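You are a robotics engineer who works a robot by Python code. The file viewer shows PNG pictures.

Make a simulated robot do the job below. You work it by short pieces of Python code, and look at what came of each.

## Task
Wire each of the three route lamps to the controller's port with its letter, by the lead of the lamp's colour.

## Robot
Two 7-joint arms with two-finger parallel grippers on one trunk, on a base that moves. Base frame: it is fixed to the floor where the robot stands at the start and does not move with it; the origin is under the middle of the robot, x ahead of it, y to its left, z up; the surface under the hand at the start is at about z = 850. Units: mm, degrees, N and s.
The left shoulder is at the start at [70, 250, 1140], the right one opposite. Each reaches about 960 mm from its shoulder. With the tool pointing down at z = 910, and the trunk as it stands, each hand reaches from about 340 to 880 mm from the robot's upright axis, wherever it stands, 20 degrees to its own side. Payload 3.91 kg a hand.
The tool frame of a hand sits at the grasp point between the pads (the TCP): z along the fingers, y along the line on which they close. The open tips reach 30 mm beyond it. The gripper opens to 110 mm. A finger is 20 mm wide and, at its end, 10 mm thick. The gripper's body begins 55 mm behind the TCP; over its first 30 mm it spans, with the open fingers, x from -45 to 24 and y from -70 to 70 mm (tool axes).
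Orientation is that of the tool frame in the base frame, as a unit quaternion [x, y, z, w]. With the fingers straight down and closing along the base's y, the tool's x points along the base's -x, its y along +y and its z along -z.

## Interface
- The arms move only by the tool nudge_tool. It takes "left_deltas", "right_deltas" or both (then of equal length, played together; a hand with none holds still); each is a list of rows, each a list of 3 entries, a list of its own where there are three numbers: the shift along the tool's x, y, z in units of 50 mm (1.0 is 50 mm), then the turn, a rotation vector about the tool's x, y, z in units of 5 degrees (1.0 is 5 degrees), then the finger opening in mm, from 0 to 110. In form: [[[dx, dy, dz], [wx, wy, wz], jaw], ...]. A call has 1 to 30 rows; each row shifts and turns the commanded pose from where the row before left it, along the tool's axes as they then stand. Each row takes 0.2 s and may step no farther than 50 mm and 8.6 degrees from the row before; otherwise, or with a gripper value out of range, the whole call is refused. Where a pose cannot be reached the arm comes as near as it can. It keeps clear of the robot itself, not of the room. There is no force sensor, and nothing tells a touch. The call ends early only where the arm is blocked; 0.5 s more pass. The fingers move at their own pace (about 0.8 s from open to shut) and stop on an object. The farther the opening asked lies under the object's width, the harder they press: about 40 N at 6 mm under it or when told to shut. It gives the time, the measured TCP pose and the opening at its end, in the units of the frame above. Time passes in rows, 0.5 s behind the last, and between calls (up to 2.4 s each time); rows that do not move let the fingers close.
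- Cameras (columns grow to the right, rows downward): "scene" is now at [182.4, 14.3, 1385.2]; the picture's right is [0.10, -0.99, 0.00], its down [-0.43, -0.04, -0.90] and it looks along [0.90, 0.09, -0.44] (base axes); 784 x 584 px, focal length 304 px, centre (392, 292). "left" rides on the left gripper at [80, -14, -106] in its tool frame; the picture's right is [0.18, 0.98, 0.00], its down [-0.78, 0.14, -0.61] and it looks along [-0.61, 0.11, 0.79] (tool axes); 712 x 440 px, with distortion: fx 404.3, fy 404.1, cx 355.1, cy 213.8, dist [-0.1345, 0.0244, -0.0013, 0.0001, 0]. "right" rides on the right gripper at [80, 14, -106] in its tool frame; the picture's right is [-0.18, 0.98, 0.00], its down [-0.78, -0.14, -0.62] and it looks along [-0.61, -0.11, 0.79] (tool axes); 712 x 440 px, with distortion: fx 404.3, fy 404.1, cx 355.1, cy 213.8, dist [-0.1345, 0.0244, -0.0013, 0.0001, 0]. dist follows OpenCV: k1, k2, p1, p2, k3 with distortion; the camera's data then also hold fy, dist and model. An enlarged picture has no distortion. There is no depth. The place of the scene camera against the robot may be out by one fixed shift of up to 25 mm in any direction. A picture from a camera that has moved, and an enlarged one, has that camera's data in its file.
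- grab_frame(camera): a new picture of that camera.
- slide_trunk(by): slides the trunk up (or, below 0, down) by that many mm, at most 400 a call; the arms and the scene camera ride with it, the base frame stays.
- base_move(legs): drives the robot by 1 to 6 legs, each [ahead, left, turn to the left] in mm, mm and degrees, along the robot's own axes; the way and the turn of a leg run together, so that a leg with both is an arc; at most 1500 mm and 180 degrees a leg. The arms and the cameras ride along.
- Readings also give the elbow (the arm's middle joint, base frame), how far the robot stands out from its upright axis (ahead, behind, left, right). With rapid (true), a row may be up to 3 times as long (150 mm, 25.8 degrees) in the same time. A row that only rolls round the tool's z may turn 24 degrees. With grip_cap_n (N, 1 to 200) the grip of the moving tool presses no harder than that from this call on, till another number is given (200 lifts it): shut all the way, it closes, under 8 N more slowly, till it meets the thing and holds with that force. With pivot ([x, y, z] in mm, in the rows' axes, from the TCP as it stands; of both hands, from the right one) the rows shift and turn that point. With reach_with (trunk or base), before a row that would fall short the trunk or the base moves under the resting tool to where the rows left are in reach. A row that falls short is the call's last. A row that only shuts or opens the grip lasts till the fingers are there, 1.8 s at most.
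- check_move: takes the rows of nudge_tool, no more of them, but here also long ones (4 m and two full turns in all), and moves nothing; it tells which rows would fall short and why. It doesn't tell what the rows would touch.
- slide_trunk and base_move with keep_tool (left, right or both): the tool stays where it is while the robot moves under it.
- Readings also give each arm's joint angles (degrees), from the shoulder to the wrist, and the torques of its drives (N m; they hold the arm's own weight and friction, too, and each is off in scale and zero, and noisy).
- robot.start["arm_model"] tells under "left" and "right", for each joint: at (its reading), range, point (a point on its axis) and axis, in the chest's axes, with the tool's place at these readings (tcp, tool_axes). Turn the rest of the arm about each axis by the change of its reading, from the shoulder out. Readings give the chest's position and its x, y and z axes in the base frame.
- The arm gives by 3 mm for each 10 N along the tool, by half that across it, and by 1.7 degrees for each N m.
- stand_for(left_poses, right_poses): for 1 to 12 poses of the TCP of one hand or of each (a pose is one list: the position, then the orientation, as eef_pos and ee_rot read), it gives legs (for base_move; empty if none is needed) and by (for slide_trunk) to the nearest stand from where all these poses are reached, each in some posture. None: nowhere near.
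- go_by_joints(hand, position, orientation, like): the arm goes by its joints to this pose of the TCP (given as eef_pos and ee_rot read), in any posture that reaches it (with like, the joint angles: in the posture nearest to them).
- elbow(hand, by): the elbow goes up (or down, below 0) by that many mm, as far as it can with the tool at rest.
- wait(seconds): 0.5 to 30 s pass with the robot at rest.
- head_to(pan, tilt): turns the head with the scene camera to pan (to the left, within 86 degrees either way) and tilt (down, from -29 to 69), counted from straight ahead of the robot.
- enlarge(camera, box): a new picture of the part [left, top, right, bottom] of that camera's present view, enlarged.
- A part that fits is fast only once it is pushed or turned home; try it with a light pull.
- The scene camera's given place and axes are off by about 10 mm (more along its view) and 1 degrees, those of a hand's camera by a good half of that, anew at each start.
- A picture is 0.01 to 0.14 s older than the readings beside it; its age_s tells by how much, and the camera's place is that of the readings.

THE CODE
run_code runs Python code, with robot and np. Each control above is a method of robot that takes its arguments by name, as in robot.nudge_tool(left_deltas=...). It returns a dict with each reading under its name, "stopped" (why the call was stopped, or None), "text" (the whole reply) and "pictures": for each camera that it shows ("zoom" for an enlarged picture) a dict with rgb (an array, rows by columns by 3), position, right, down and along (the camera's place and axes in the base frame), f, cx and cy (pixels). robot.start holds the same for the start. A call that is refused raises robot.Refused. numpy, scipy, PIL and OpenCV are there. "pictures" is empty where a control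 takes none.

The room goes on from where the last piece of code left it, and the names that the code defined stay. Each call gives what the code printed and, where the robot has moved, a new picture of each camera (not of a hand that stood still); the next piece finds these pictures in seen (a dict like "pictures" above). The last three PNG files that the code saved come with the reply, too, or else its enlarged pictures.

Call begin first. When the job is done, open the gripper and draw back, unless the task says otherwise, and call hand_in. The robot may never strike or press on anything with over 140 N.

Request:
begin()

```text
The code runs in /workdir/runs/start0.
clock: 0.0
left_eef_pos: [532.6, 388.5, 1200.8]
left_ee_rot: [0.0, 1.0, 0.0, 0.001]
left_width: 110.2
left_joint angles: [-21.0, 133.3, 30.4, 97.0, 129.7, -87.3, 25.8]
left_joint torques: [15.73, 12.47, 7.58, -6.34, 0.13, -0.14, 0.0]
left_elbow: [185.7, 534.9, 1398.0]
right_eef_pos: [501.0, -15.8, 1192.9]
right_ee_rot: [0.0, 1.0, -0.002, 0.0]
right_width: 110.2
right_joint angles: [110.7, 19.6, -78.4, 96.4, -67.9, 105.4, -98.2]
right_joint torques: [33.09, -0.14, 4.76, -2.32, -0.02, 0.14, 0.1]
right_elbow: [425.6, -366.1, 1279.3]
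trunk travel left (down, up): [-575.0, 365.0]
robot x, y, heading: [-0.9, -2.1, -0.2]
stands out: [584.0, 290.0, 622.0, 435.0]
chest position: [4.3, 2.0, 1139.6]
chest axes: [[1.0, 0.0, -0.0036], [0.0, 1.0, -0.0011], [0.0036, 0.0011, 1.0]]
head pan, tilt: [5.7, 25.7]
at 0 s; pictures: scene, right, left
```

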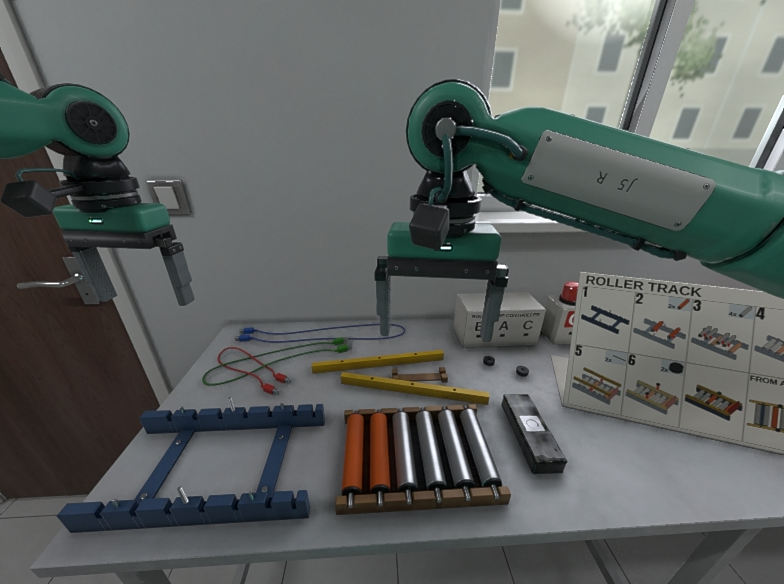

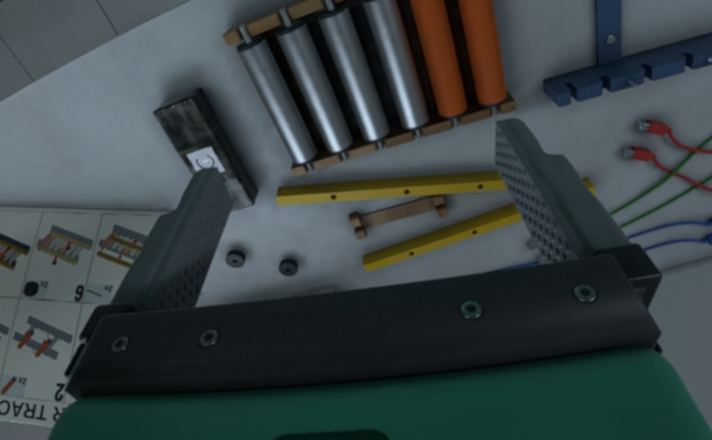

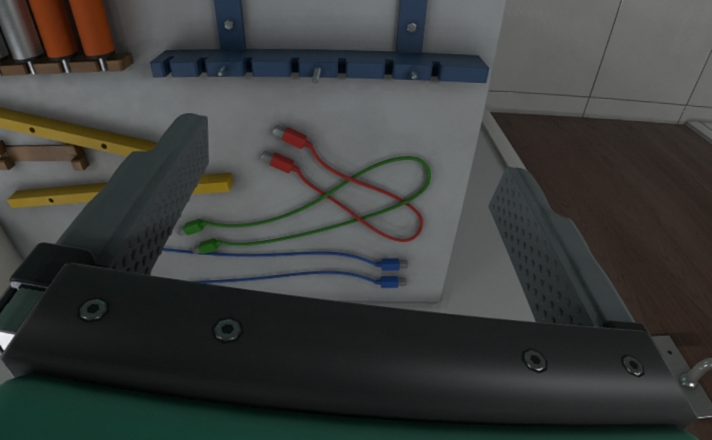

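```python
print(robot.start.keys())
print(robot.start['arm_model'])
for k,v in robot.start['pictures'].items():
    print(k, {a:b for a,b in v.items() if a!='rgb'})
r=robot.enlarge(camera='scene', box=[440,260,640,400])
r=robot.enlarge(camera='scene', box=[190,300,420,420])
```

```text
dict_keys(['stopped', 'text', 'clock', 'left_eef_pos', 'left_ee_rot', 'left_width', 'left_joint angles', 'left_joint torques', 'left_elbow', 'right_eef_pos', 'right_ee_rot', 'right_width', 'right_joint angles', 'right_joint torques', 'right_elbow', 'trunk travel left (down, up)', 'robot x, y, heading', 'stands out', 'chest position', 'chest axes', 'head pan, tilt', 'pictures', 'arm_model'])
{'left': {'at': [-21.0, 133.34, 30.42, 97.01, 129.75, -87.34, 25.76], 'range': [[-66.0, 170.0], [-23.0, 147.0], [-147.0, 147.0], [2.0, 144.0], [-164.0, 164.0], [-115.0, 115.0], [-172.0, 172.0]], 'point': [[65.9, 173.1, 0.8], [65.9, 248.7, 0.9], [95.1, 335.9, 77.9], [182.1, 532.4, 258.6], [295.8, 494.6, 266.6], [522.3, 385.5, 256.3], [522.6, 385.6, 201.3]], 'axis': [[0.0, -1.0, -0.0011], [0.9349, 0.0004, -0.355], [-0.2437, -0.7265, -0.6425], [0.2507, 0.5927, -0.7654], [-0.9001, 0.4337, 0.041], [-0.4342, -0.9008, -0.0044], [-0.0067, -0.0016, 1.0]], 'slides': [False, False, False, False, False, False, False], 'tcp': [523.5, 385.8, 66.3], 'tool_axes': [[-1.0, -0.0004, -0.0067], [-0.0004, 1.0, 0.0016], [0.0067, 0.0016, -1.0]]}, 'right': {'at': [110.71, 19.64, -78.37, 96.38, -67.91, 105.4, -98.22], 'range': [[-66.0, 170.0], [-23.0, 147.0], [-147.0, 147.0], [2.0, 144.0], [-164.0, 164.0], [-115.0, 115.0], [-172.0, 172.0]], 'point': [[65.9, -175.7, 0.4], [65.9, -251.3, 0.3], [171.5, -291.7, 40.6], [422.5, -367.4, 140.8], [456.7, -259.1, 179.8], [490.9, -19.1, 247.1], [491.3, -19.0, 192.1]], 'axis': [[0.0, -1.0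, -0.0011], [0.357, 0.0011, -0.9341], [0.8798, -0.3364, 0.3358], [-0.4129, -0.1908, 0.8906], [0.1362, 0.9539, 0.2675], [-0.9897, 0.143, -0.0059], [0.0062, 0.0012, -1.0]], 'slides': [False, False, False, False, False, False, False], 'tcp': [492.1, -18.9, 57.1], 'tool_axes': [[-1.0, 0.0001, -0.0062], [0.0001, 1.0, 0.0012], [0.0062, 0.0012, -1.0]]}}
scene {'position': array([ 182.4,   14.3, 1385.2]), 'right': array([ 9.94e-02, -9.95e-01,  8.00e-04]), 'down': array([-0.4343, -0.0441, -0.8997]), 'along': array([ 0.8953,  0.0891, -0.4365]), 'f': 304.5, 'cx': 392.0, 'cy': 292.0, 'age_s': 0.028}
right {'position': array([ 4.1940e+02, -5.0000e-01,  1.2992e+03]), 'right': array([ 1.789e-01,  9.839e-01, -3.000e-04]), 'down': array([ 0.777 , -0.1411,  0.6134]), 'along': array([ 0.6035, -0.11  , -0.7897]), 'f': 404.3, 'cx': 355.1, 'cy': 213.8, 'fy': 404.1, 'dist': array([-1.345e-01,  2.440e-02, -1.300e-03,  1.000e-04,  0.000e+00]), 'model': 'radial', 'age_s': 0.046}
left {'position': array([ 451.2,  374.4, 1306.8]), 'right': array([-1.789e-01,  9.838e-01, -2.000e-04]), 'down': array([0.775 , 0.1411, 0.616 ]), 'along': array([ 0.6061,  0.11  , -0.7877]), 'f': 404.3, 'cx': 355.1, 'cy': 213.8, 'fy': 404.1, 'dist': array([-1.345e-01,  2.440e-02, -1.300e-03,  1.000e-04,  0.000e+00]), 'model': 'radial', 'age_s': 0.035}
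at 0 s; pictures: 002_zoom.png, 003_zoom.png
```

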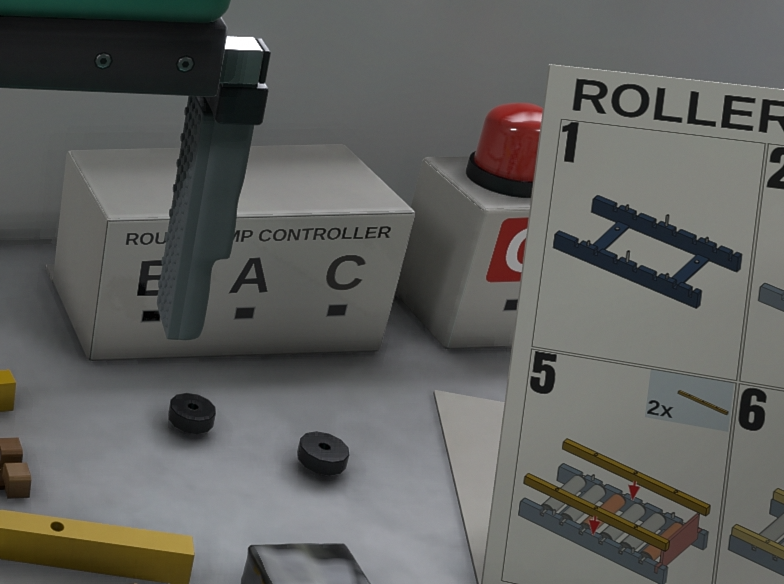

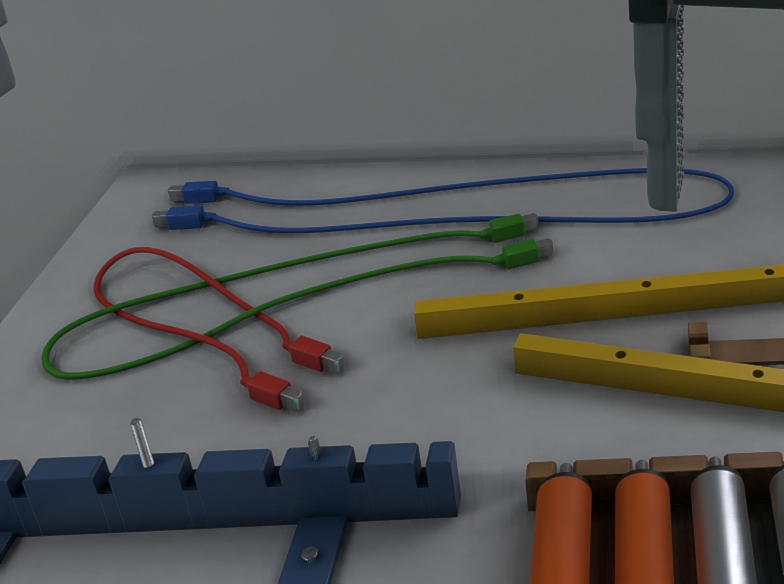

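```python
import numpy as np, cv2
from PIL import Image
from scipy.spatial.transform import Rotation as Rot
np.set_printoptions(precision=1, suppress=True, linewidth=160)
r=robot.head_to(pan=-30, tilt=28)
print(r['text'])
```

```text
clock: 1.4
left_eef_pos: [533.1, 388.6, 1200.6]
left_ee_rot: [0.0, 1.0, -0.001, 0.0]
left_width: 110.2
left_joint angles: [-21.1, 133.4, 30.4, 96.9, 129.8, -87.4, 25.7]
left_joint torques: [15.85, 12.06, 7.43, -6.2, 0.18, -0.13, 0.02]
left_elbow: [186.1, 535.7, 1398.3]
right_eef_pos: [501.4, -15.7, 1193.1]
right_ee_rot: [0.0, 1.0, -0.002, 0.0]
right_width: 110.2
right_joint angles: [110.7, 19.6, -78.4, 96.2, -67.9, 105.5, -98.3]
right_joint torques: [32.81, -0.06, 4.73, -2.33, 0.0, 0.16, 0.11]
right_elbow: [426.9, -362.8, 1281.8]
trunk travel left (down, up): [-575.0, 365.0]
robot x, y, heading: [-0.9, -2.1, -0.2]
stands out: [585.0, 290.0, 622.0, 435.0]
chest position: [4.3, 2.0, 1139.6]
chest axes: [[1.0, 0.0, -0.0036], [0.0, 1.0, -0.0011], [0.0036, 0.0011, 1.0]]
head pan, tilt: [-30.0, 28.1]
at 1 s; pictures: scene
```

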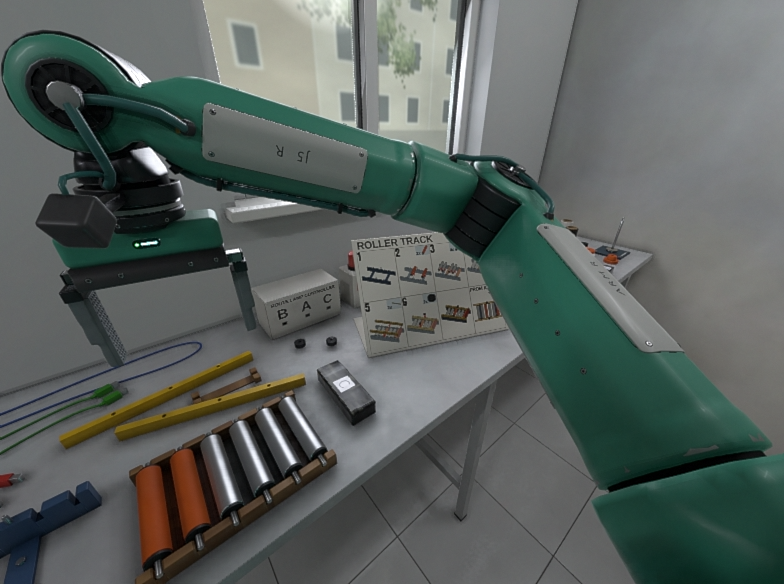

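```python
S={}
def upd(r):
    for k,v in r.items():
        if k not in('pictures','text'): S[k]=v
    if r.get('stopped'): print('STOPPED:',r['stopped'])
    return r
upd(r)
def pose(h):
    return np.array(S[h+'_eef_pos'],float), Rot.from_quat(S[h+'_ee_rot'])
def st():
    for h in('left','right'):
        p,R=pose(h); M=R.as_matrix()
        print(h,p,'x',np.round(M[:,0],3).tolist(),'y',np.round(M[:,1],3).tolist(),'z',np.round(M[:,2],3).tolist(),'w',S[h+'_width'],'q',S[h+'_joint angles'],'elbow',S[h+'_elbow'])
    print('base',S['robot x, y, heading'],'chest',S['chest position'],'clock',S['clock'],'out',S['stands out'])
def ray(pic,u,v):
    if 'dist' in pic and pic['dist'] is not None:
        K=np.array([[pic['f'],0,pic['cx']],[0,pic.get('fy',pic['f']),pic['cy']],[0,0,1.]])
        n=cv2.undistortPointsIter(np.array([[[u,v]]],float),K,np.array(pic['dist'],float),None,None,(3,100,1e-9))[0,0]
    else:
        n=[(u-pic['cx'])/pic['f'],(v-pic['cy'])/pic['f']]
    d=np.array(pic['along'])+n[0]*np.array(pic['right'])+n[1]*np.array(pic['down'])
    return np.array(pic['position'],float), d/np.linalg.norm(d)
def onz(pic,u,v,z=850):
    o,d=ray(pic,u,v); return o+d*(z-o[2])/d[2]
def proj(pic,P):
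    q=np.array(P,float)-pic['position']
    c=np.array([q@pic['right'],q@pic['down'],q@pic['along']])
    x,y=c[0]/c[2],c[1]/c[2]
    if 'dist' in pic and pic['dist'] is not None:
        k1,k2,p1,p2,k3=pic['dist']; r2=x*x+y*y
        s=1+k1*r2+k2*r2*r2+k3*r2**3
        x,y=x*s+2*p1*x*y+p2*(r2+2*x*x), y*s+p1*(r2+2*y*y)+2*p2*x*y
    return np.array([pic['f']*x+pic['cx'],pic.get('fy',pic['f'])*y+pic['cy']])
def tri(obs):
    A=np.zeros((3,3));b=np.zeros(3)
    for pic,u,v in obs:
        o,d=ray(pic,u,v); M=np.eye(3)-np.outer(d,d); A+=M;b+=M@o
    P=np.linalg.solve(A,b)
    res=[np.linalg.norm(np.cross(P-ray(pic,u,v)[0],ray(pic,u,v)[1])) for pic,u,v in obs]
    return P,np.array(res)
p0=robot.start['pictures']
sc=p0['scene']
for n,(u,v) in dict(tl=(224,321),fl=(32,570),fr=(783,511),ctl=(464,346),ctr=(537,344),board=(562,406),red1=(270,389),red2=(282,378),gr1=(344,348),gr2=(341,341),bl1=(245,338),bl2=(249,331)).items():
    print(n,onz(sc,u,v))
r=upd(robot.slide_trunk(by=300)); st()
```

```text
tl [1000.7  663.4  850. ]
fl [344.5 535.2 850. ]
fr [ 533.7 -589.   850. ]
ctl [ 938.5 -124.   850. ]
ctr [ 970.5 -341.7  850. ]
board [ 728.2 -320.1  850. ]
red1 [712.9 364.8 850. ]
red2 [753.1 352.1 850. ]
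gr1 [893.3 225.7 850. ]
gr2 [926.9 243.2 850. ]
bl1 [912.8 540.1 850. ]
bl2 [951.1 548.2 850. ]
left [ 532.3  390.3 1499.4] x [-1.0, 0.0, -0.0] y [0.0, 1.0, -0.002] z [0.0, -0.002, -1.0] w 110.2 q [-20.9, 133.4, 30.5, 96.9, 129.9, -87.6, 25.7] elbow [185.5, 534.0, 1693.4]
right [ 500.9  -16.4 1492.9] x [-1.0, 0.0, -0.0] y [0.0, 1.0, -0.004] z [0.0, -0.004, -1.0] w 110.2 q [110.9, 19.6, -78.2, 96.2, -67.7, 105.7, -98.2] elbow [424.7, -367.7, 1577.6]
base [-0.9, -2.1, -0.2] chest [5.9, 3.3, 1437.0] clock 5.5 out [585.0, 290.0, 622.0, 435.0]
at 6 s; pictures: scene, right, left
```

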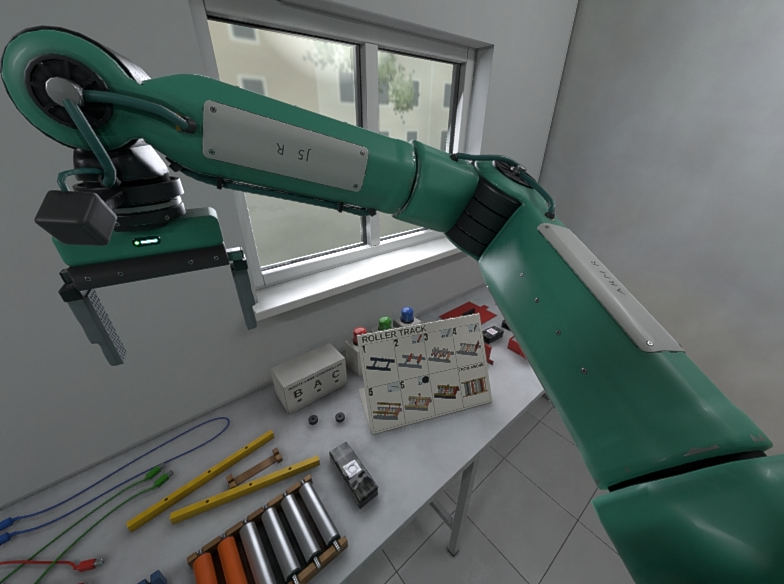

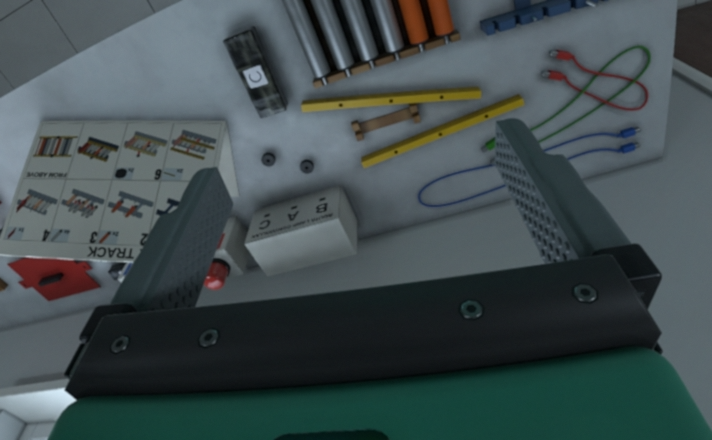

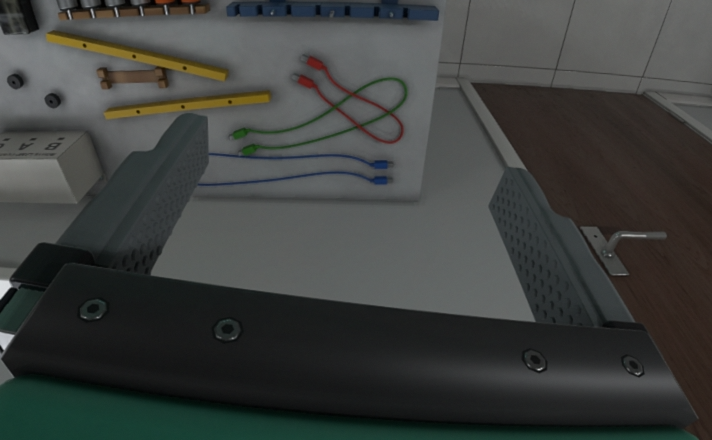

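```python
P1=dict(seen)
r=robot.enlarge(camera='scene', box=[260,280,520,450])
r=robot.enlarge(camera='right', box=[0,110,380,340])
r=robot.enlarge(camera='left', box=[190,30,450,210])
```

```text
at 6 s; pictures: 008_zoom.png, 009_zoom.png, 010_zoom.png
```

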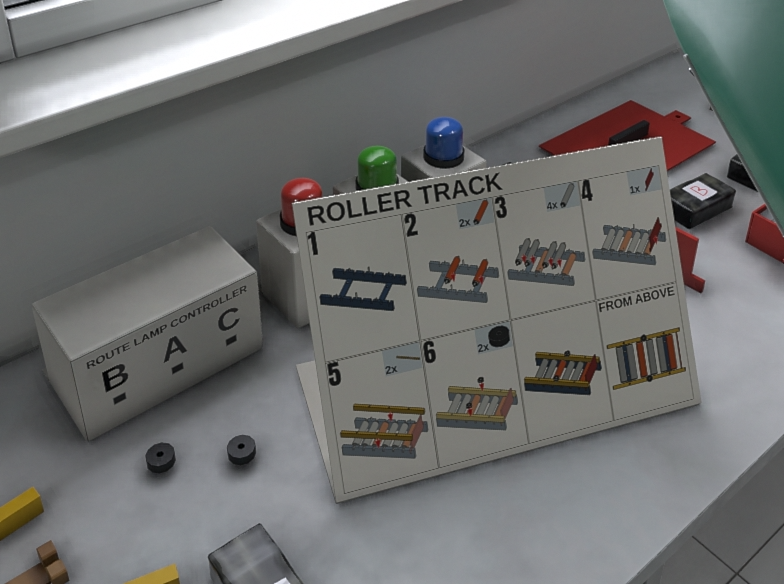

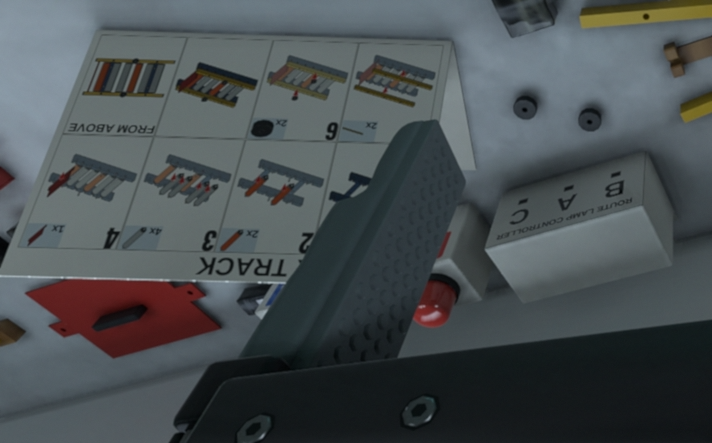

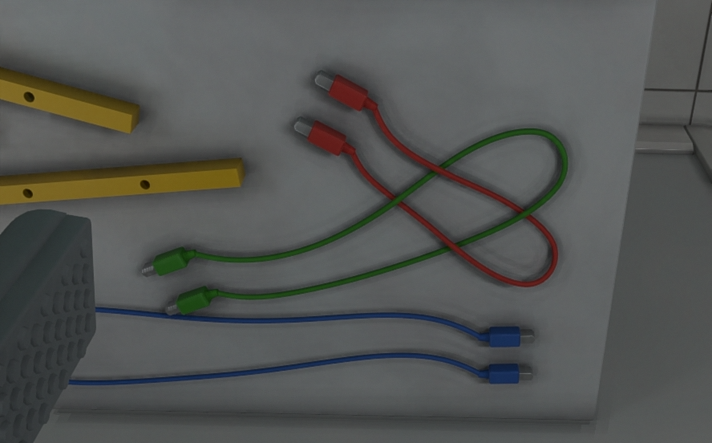

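```python
def mkrows(p,R,wps,step=40,astep=7.5):
    # wps: list of (pos,Rot,jaw[,n])
    rows=[]
    for w in wps:
        p1,R1,jaw=np.array(w[0],float),w[1],w[2]
        d=np.linalg.norm(p1-p); rv=(R.inv()*R1).as_rotvec(); a=np.degrees(np.linalg.norm(rv))
        n=max(1,int(np.ceil(d/step)),int(np.ceil(a/astep)))
        if len(w)>3: n=max(n,w[3])
        Rc=R
        for i in range(n):
            dl=Rc.inv().apply((p1-p)/n)
            rows.append([(dl/50).tolist(),(np.degrees(rv)/n/5).tolist(),float(jaw)])
            Rc=Rc*Rot.from_rotvec(rv/n)
        p,R=p1,R1
    return rows
JAW={'left':110.,'right':110.}
def go(h,pos=None,R=None,jaw=None,step=40,astep=7.5,n=1,wps=None,check=False,**kw):
    p0,R0=pose(h)
    if wps is None:
        wps=[(p0 if pos is None else pos,R0 if R is None else R,JAW[h] if jaw is None else jaw,n)]
    rows=mkrows(p0,R0,wps,step,astep)
    if check:
        r=robot.check_move(**{h+'_deltas':rows[:30]}); print(r['text']); return r
    JAW[h]=wps[-1][2]
    for i in range(0,len(rows),30):
        r=upd(robot.nudge_tool(**{h+'_deltas':rows[i:i+30]},**kw))
        if r.get('stopped'): break
    p,Rn=pose(h)
    e=np.linalg.norm(p-wps[-1][0]); ea=np.degrees((Rn.inv()*wps[-1][1]).magnitude())
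    if e>3 or ea>1.5: print('ERR',h,p-wps[-1][0],round(ea,1))
    return r
def Rdown(yaw=0,tilt=0,roll=0):
    # yaw: direction (deg from base +x) of tool -x ("forward", away from camera); tilt: fingers lean toward forward
    return Rot.from_euler('z',yaw,degrees=True)*Rot.from_euler('x',roll,degrees=True)*Rot.from_euler('y',-tilt,degrees=True)*Rot.from_quat([0,1,0,0])
print(Rdown(0,30).as_matrix().round(2).tolist())
r=go('right',[480,-330,1490],Rdown(0,0))
r=upd(robot.base_move(legs=[[0,0,10],[0,-380,0]]))
r=upd(robot.head_to(pan=0,tilt=42))
st()
```

```text
[[-0.87, 0.0, 0.5], [0.0, 1.0, 0.0], [-0.5, 0.0, -0.87]]
ERR right [-2.4 -2.2 -0.2] 0.1
left [ 524.7   98.3 1500.6] x [-0.985, -0.171, 0.002] y [-0.171, 0.985, 0.0] z [-0.002, -0.0, -1.0] w 110.2 q [-21.1, 133.3, 30.4, 97.0, 129.8, -87.3, 25.7] elbow [158.8, 182.7, 1698.4]
right [ 592.5 -618.6 1490.2] x [-0.986, -0.169, -0.0] y [-0.169, 0.986, 0.002] z [-0.0, 0.002, -1.0] w 110.2 q [119.0, 61.7, -87.6, 109.6, -66.6, 110.9, -127.3] elbow [415.7, -915.7, 1541.8]
base [66.4, -374.7, 10.0] chest [69.9, -373.6, 1438.9] clock 13.2 out [585.0, 290.0, 620.0, 667.0]
at 13 s; pictures: scene, right, left
```

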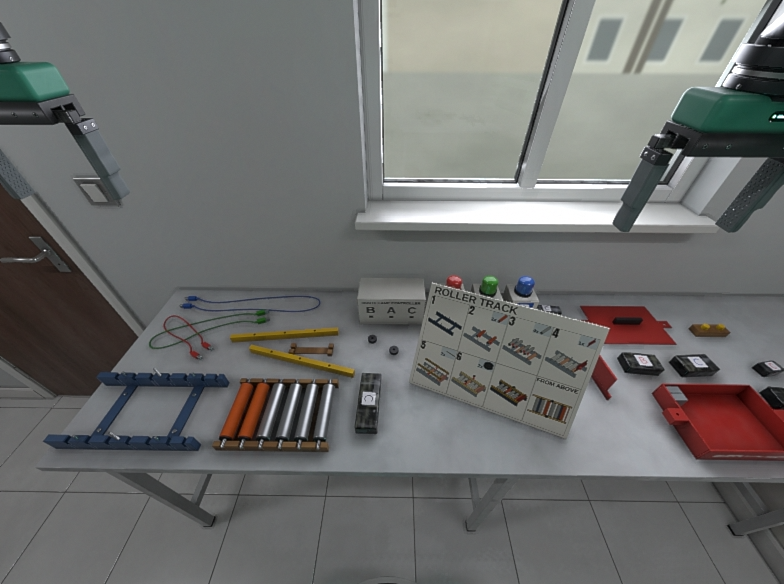

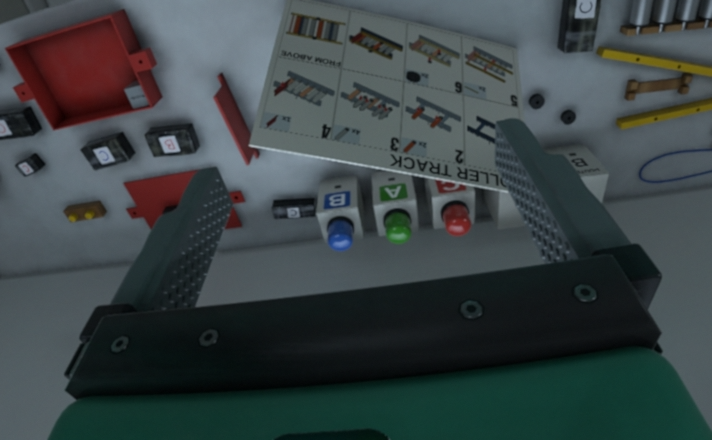

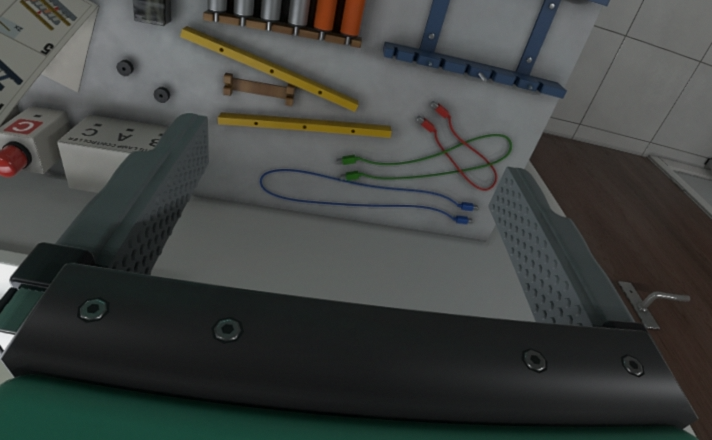

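```python
P2=dict(seen)
Z1=robot.enlarge(camera='scene', box=[345,255,625,455])['pictures']['zoom']
Z2=robot.enlarge(camera='right', box=[230,0,630,260])['pictures']['zoom']
Z3=robot.enlarge(camera='left', box=[0,0,280,200])['pictures']['zoom']
```

```text
at 13 s; pictures: 015_zoom.png, 016_zoom.png, 017_zoom.png
```

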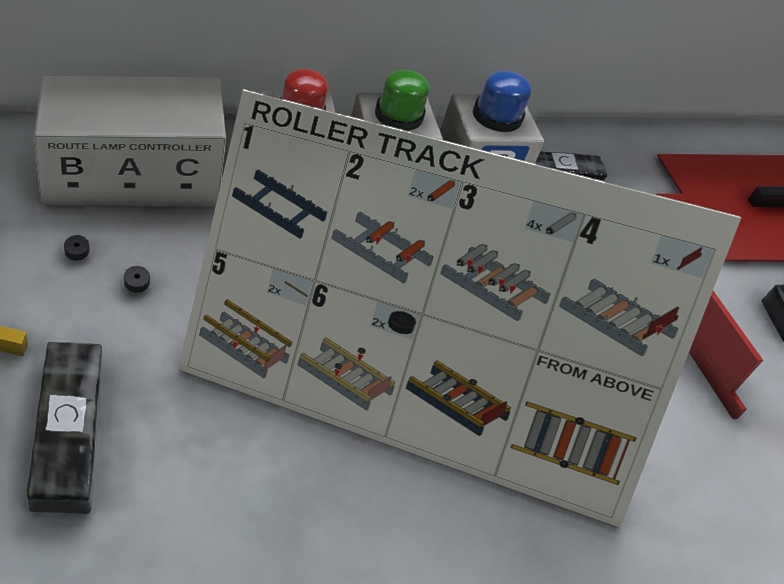

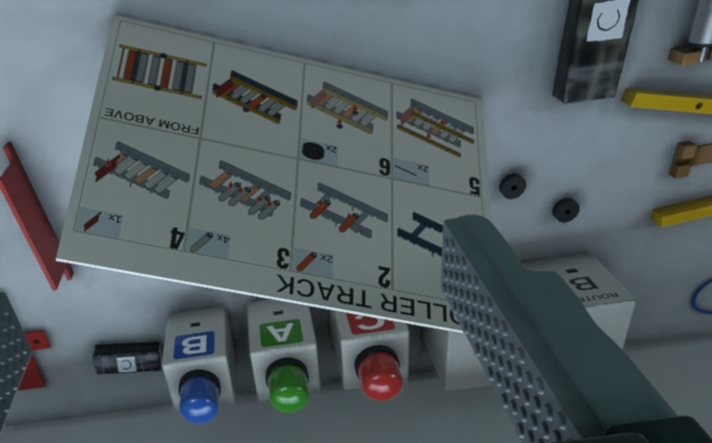

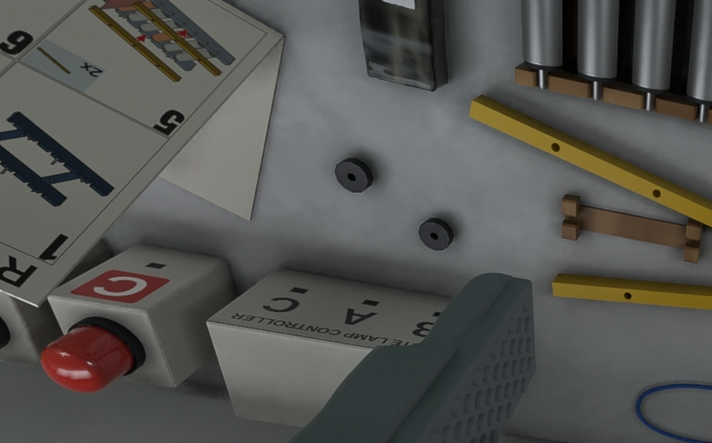

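```python
TH=10.0
RT=Rot.from_euler('z',TH,degrees=True)
def toT(P): return RT.inv().apply(P)
def frT(P): return RT.apply(P)
def show(n,obs):
    P,res=tri(obs); print(n,'T',toT(P),'base',P,'res',res); return P
show('board TL',[(Z1,244,90),(Z3,39,306)])
show('board TR',[(Z1,740,216),(Z2,56,260)])
show('board BL',[(Z1,180,371),(Z2,481,97),(Z3,284,37)])
show('board BR',[(Z1,620,526),(Z2,114,15)])
print('foot back L',toT(onz(Z3,251,220)))
show('ctl B',[(Z1,73,185),(Z2,572,270)])
show('ctl A',[(Z1,129,186),(Z3,371,302)])
show('ctl C',[(Z1,186,186),(Z3,299,290)])
show('ctl top front R',[(Z1,225,138),(Z3,207,322)])
show('ctl top back R',[(Z1,221,79),(Z3,236,418),(Z2,446,390)])
show('ctl top front L',[(Z1,36,135),(Z2,635,302)])
show('lampC port',[(Z3,156,265),(robot.start['pictures']['scene'],440+512/784*200,260+305/784*200)])
show('red top',[(Z1,305,82),(Z2,381,385),(Z3,72,365)])
show('green top',[(Z1,406,84),(Z2,289,395)])
show('blue top',[(Z1,507,86),(Z2,199,406)])
for n,(u,v) in dict(fl=(38,468),fr=(783,479),bl=(176,290)).items(): print(n,toT(onz(P2['scene'],u,v)))
show('sill L',[(P2['scene'],356,222),(P1['scene'],256,314)])
show('knob1',[(Z1,76,243),(Z2,566,210),(Z3,434,236)])
show('knob2',[(Z1,136,275),(Z2,513,187),(Z3,352,177)])
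print(toT(S['chest position']))
```

```text
board TL T [ 774.6 -487.2 1133.8] base [ 847.5 -345.3 1133.8] res [2.5 2.5]
board TR T [ 621.8 -877.1 1128.3] base [ 764.7 -755.8 1128.3] res [3.7 3.7]
board BL T [ 643.  -439.   860.3] base [ 709.4 -320.7  860.3] res [8.2 7.6 1.6]
board BR T [ 486.9 -823.9  862.8] base [ 622.5 -726.8  862.8] res [3.5 3.5]
foot back L [ 822.9 -519.1  850. ]
ctl B T [ 878.9 -315.9  885.4] base [ 920.4 -158.5  885.4] res [9.7 9.7]
ctl A T [ 855.5 -379.8  919.7] base [ 908.4 -225.5  919.7] res [1.1 1.1]
ctl C T [ 855.1 -446.6  919.3] base [ 919.7 -291.3  919.3] res [1.4 1.4]
ctl top front R T [ 858.8 -487.3  993.2] base [ 930.4 -330.7  993.2] res [1.5 1.5]
ctl top back R T [ 972.2 -499.   978.3] base [1044.1 -322.6  978.3] res [8.4 2.1 9.2]
ctl top front L T [ 886.6 -275.4  962.7] base [ 921.  -117.3  962.7] res [9.1 9.1]
lampC port T [ 868.5 -589.2  889. ] base [ 957.6 -429.4  889. ] res [6.7 6.7]
red top T [ 904.  -588.3 1026.4] base [ 992.4 -422.4 1026.4] res [12.5  9.6  3.3]
green top T [ 906.9 -701.  1021.4] base [1014.9 -532.9 1021.4] res [10. 10.]
blue top T [ 898.1 -811.9 1026.9] base [1025.5 -643.6 1026.9] res [8.9 8.9]
fl [431.2 466.3 850. ]
fr [  401.  -1295.7   850. ]
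bl [1072.8  471.3  850. ]
sill L T [1001.4 -274.2 1188.5] base [1033.8  -96.1 1188.5] res [0.1 0.1]
knob1 T [ 796.5 -327.7  874.8] base [ 841.3 -184.4  874.8] res [12.7 11.4  2.1]
knob2 T [ 752.1 -396.3  874.7] base [ 809.5 -259.7  874.7] res [11.5  9.6  2.3]
[   4.  -380.1 1438.9]
at 13 s; pictures: none, as the robot has not moved
```

```python
r=upd(robot.head_to(pan=0,tilt=69))
```

```text
at 15 s; pictures: scene
```

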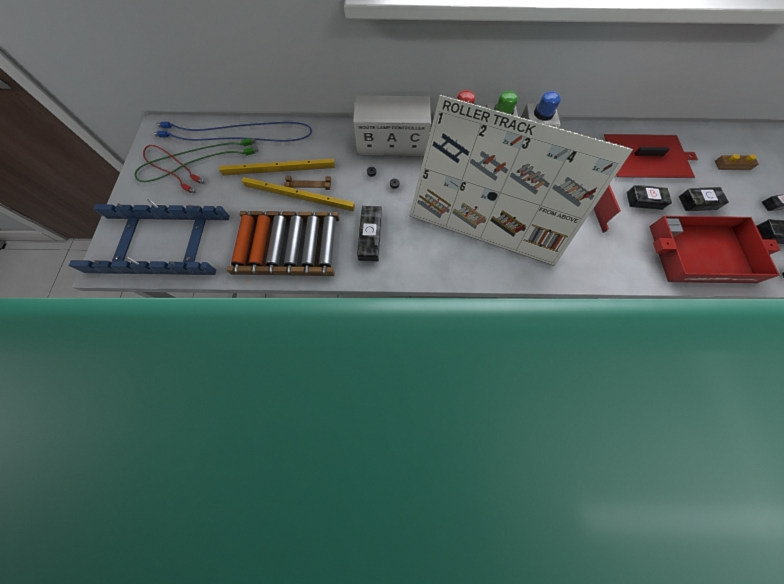

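```python
DB=[]
def snap(h):
    r=upd(robot.grab_frame(camera=h))
    pic=r['pictures'][h]
    p,R=pose(h) if h!='scene' else (None,None)
    DB.append(dict(h=h,pic=pic,p=p,R=R)); 
    return pic
def RdT(yaw=0,tilt=0,roll=0): return Rdown(yaw+TH,tilt,roll)
def goT(h,pos,yaw=0,tilt=0,roll=0,**kw): return go(h,frT(pos),RdT(yaw,tilt,roll),**kw)
def save(pics,name,cols=2):
    ims=[p['rgb'] if isinstance(p,dict) else p for p in pics]
    H=max(i.shape[0] for i in ims);W=max(i.shape[1] for i in ims)
    rows=(len(ims)+cols-1)//cols
    out=np.zeros((rows*H,cols*W,3),np.uint8)
    for k,i in enumerate(ims): out[(k//cols)*H:(k//cols)*H+i.shape[0],(k%cols)*W:(k%cols)*W+i.shape[1]]=i
    Image.fromarray(out).save(name)
r=upd(robot.head_to(pan=0,tilt=42))
r=upd(robot.base_move(legs=[[70,0,0]]))
ps=[]
for pos,yaw,tilt,roll in [([600,-700,1400],0,-10,0),([700,-680,1350],0,-25,0),([760,-560,1330],-25,-25,0),([720,-800,1330],30,-20,0)]:
    goT('right',pos,yaw,tilt,roll); robot.wait(seconds=0.5); ps.append(snap('right'))
st()
save(ps,'a.png')
```

```text
ERR right [ 0.  45.2 -0.8] 10.3
left [ 592.8  110.8 1501.6] x [-0.985, -0.171, 0.002] y [-0.171, 0.985, 0.0] z [-0.002, -0.0, -1.0] w 110.2 q [-20.7, 133.4, 30.5, 96.8, 130.0, -87.8, 25.7] elbow [225.1, 195.1, 1697.0]
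right [ 848.  -617.6 1329.2] x [-0.812, -0.467, 0.35] y [-0.496, 0.868, 0.008] z [-0.308, -0.167, -0.937] w 110.2 q [97.9, 41.7, -92.5, 68.6, -82.4, 114.7, -172.2] elbow [593.6, -789.4, 1479.5]
base [132.9, -363.3, 9.7] chest [139.5, -360.7, 1436.1] clock 25.7 out [785.0, 290.0, 621.0, 572.0]
at 26 s; pictures: scene, right, left, a.png
```

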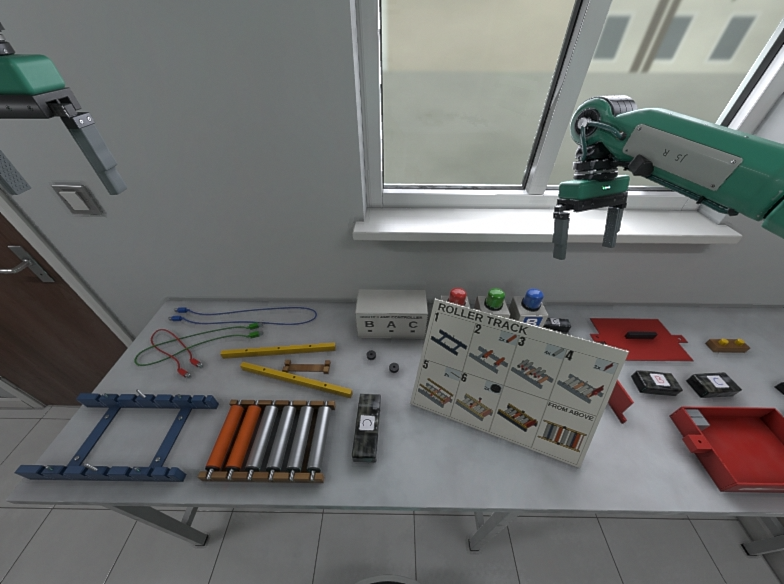

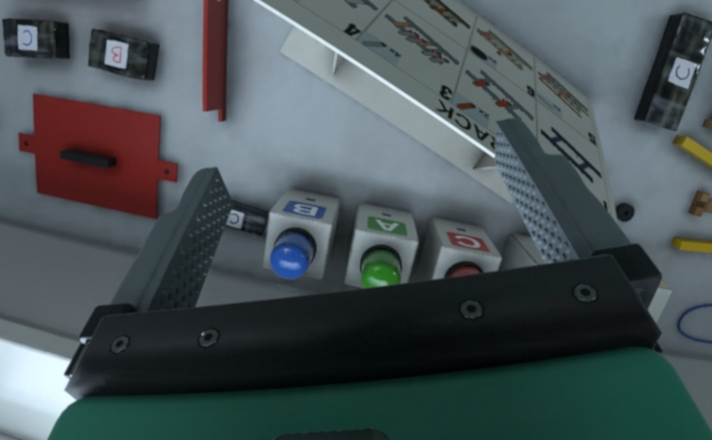

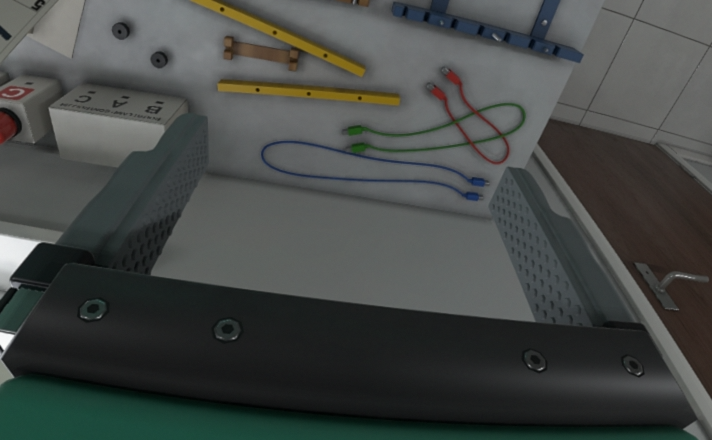

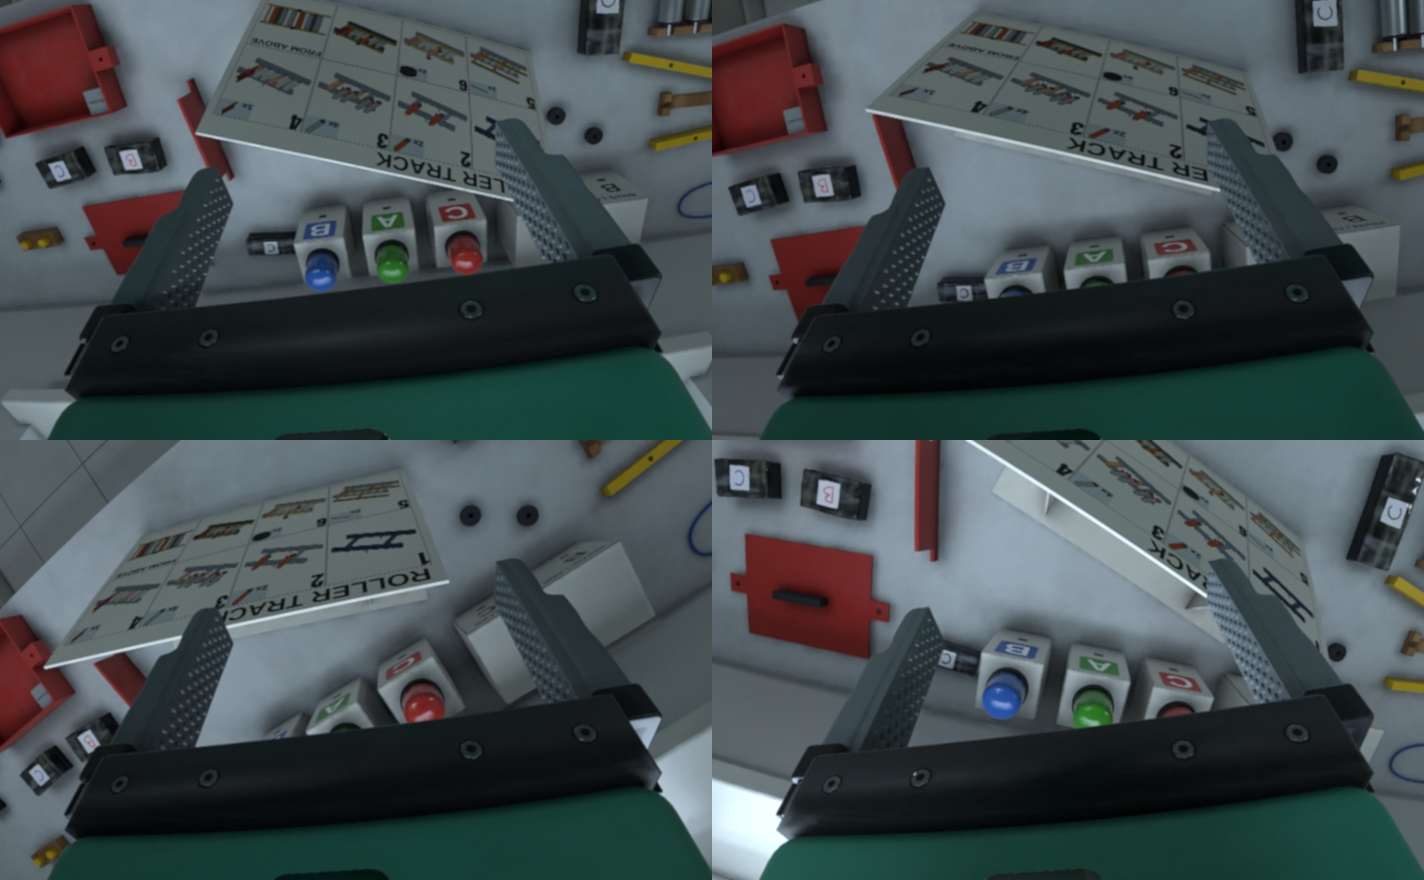

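```python
ps=[]
for pos,yaw,tilt,roll in [([560,-640,1300],0,0,0),([480,-760,1250],10,10,0),([560,-480,1300],-45,-5,0),([620,-380,1250],-30,-10,0),([600,-380,1300],-70,0,0),([520,-650,1450],-10,-10,15)]:
    goT('right',pos,yaw,tilt,roll); robot.wait(seconds=0.5); ps.append(snap('right'))
goT('right',[480,-720,1450],0,0,0)
save(ps,'a.png')
ps=[]
for pos,yaw,tilt,roll in [([600,-200,1300],0,-10,0),([650,-250,1250],-35,-10,0),([760,-300,1200],-70,0,0),([700,-330,1130],-20,-5,0),([620,-100,1200],10,-15,0),([620,0,1300],30,-15,0)]:
    goT('left',pos,yaw,tilt,roll); robot.wait(seconds=0.5); ps.append(snap('left'))
st()
save(ps,'b.png')
```

```text
ERR left [-35.   23.   29.8] 19.9
ERR left [-151.3   55.6   79.1] 55.1
ERR left [-95.   93.4 146.1] 6.2
left [ 610.9  106.6 1300.5] x [-0.74, -0.618, 0.263] y [-0.641, 0.768, 0.001] z [-0.202, -0.168, -0.965] w 110.2 q [-51.2, 125.5, 42.8, 96.3, 123.6, -82.5, 57.4] elbow [304.0, 245.1, 1576.6]
right [ 597.4 -625.  1451.1] x [-0.985, -0.173, 0.004] y [-0.173, 0.985, -0.004] z [-0.004, -0.004, -1.0] w 110.2 q [110.3, 69.7, -77.1, 122.8, -65.4, 112.4, -121.3] elbow [452.5, -936.8, 1495.3]
base [132.9, -363.3, 9.8] chest [139.3, -361.7, 1436.8] clock 53.7 out [653.0, 290.0, 653.0, 694.0]
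at 54 s; pictures: scene, right, left, a.png, b.png
```

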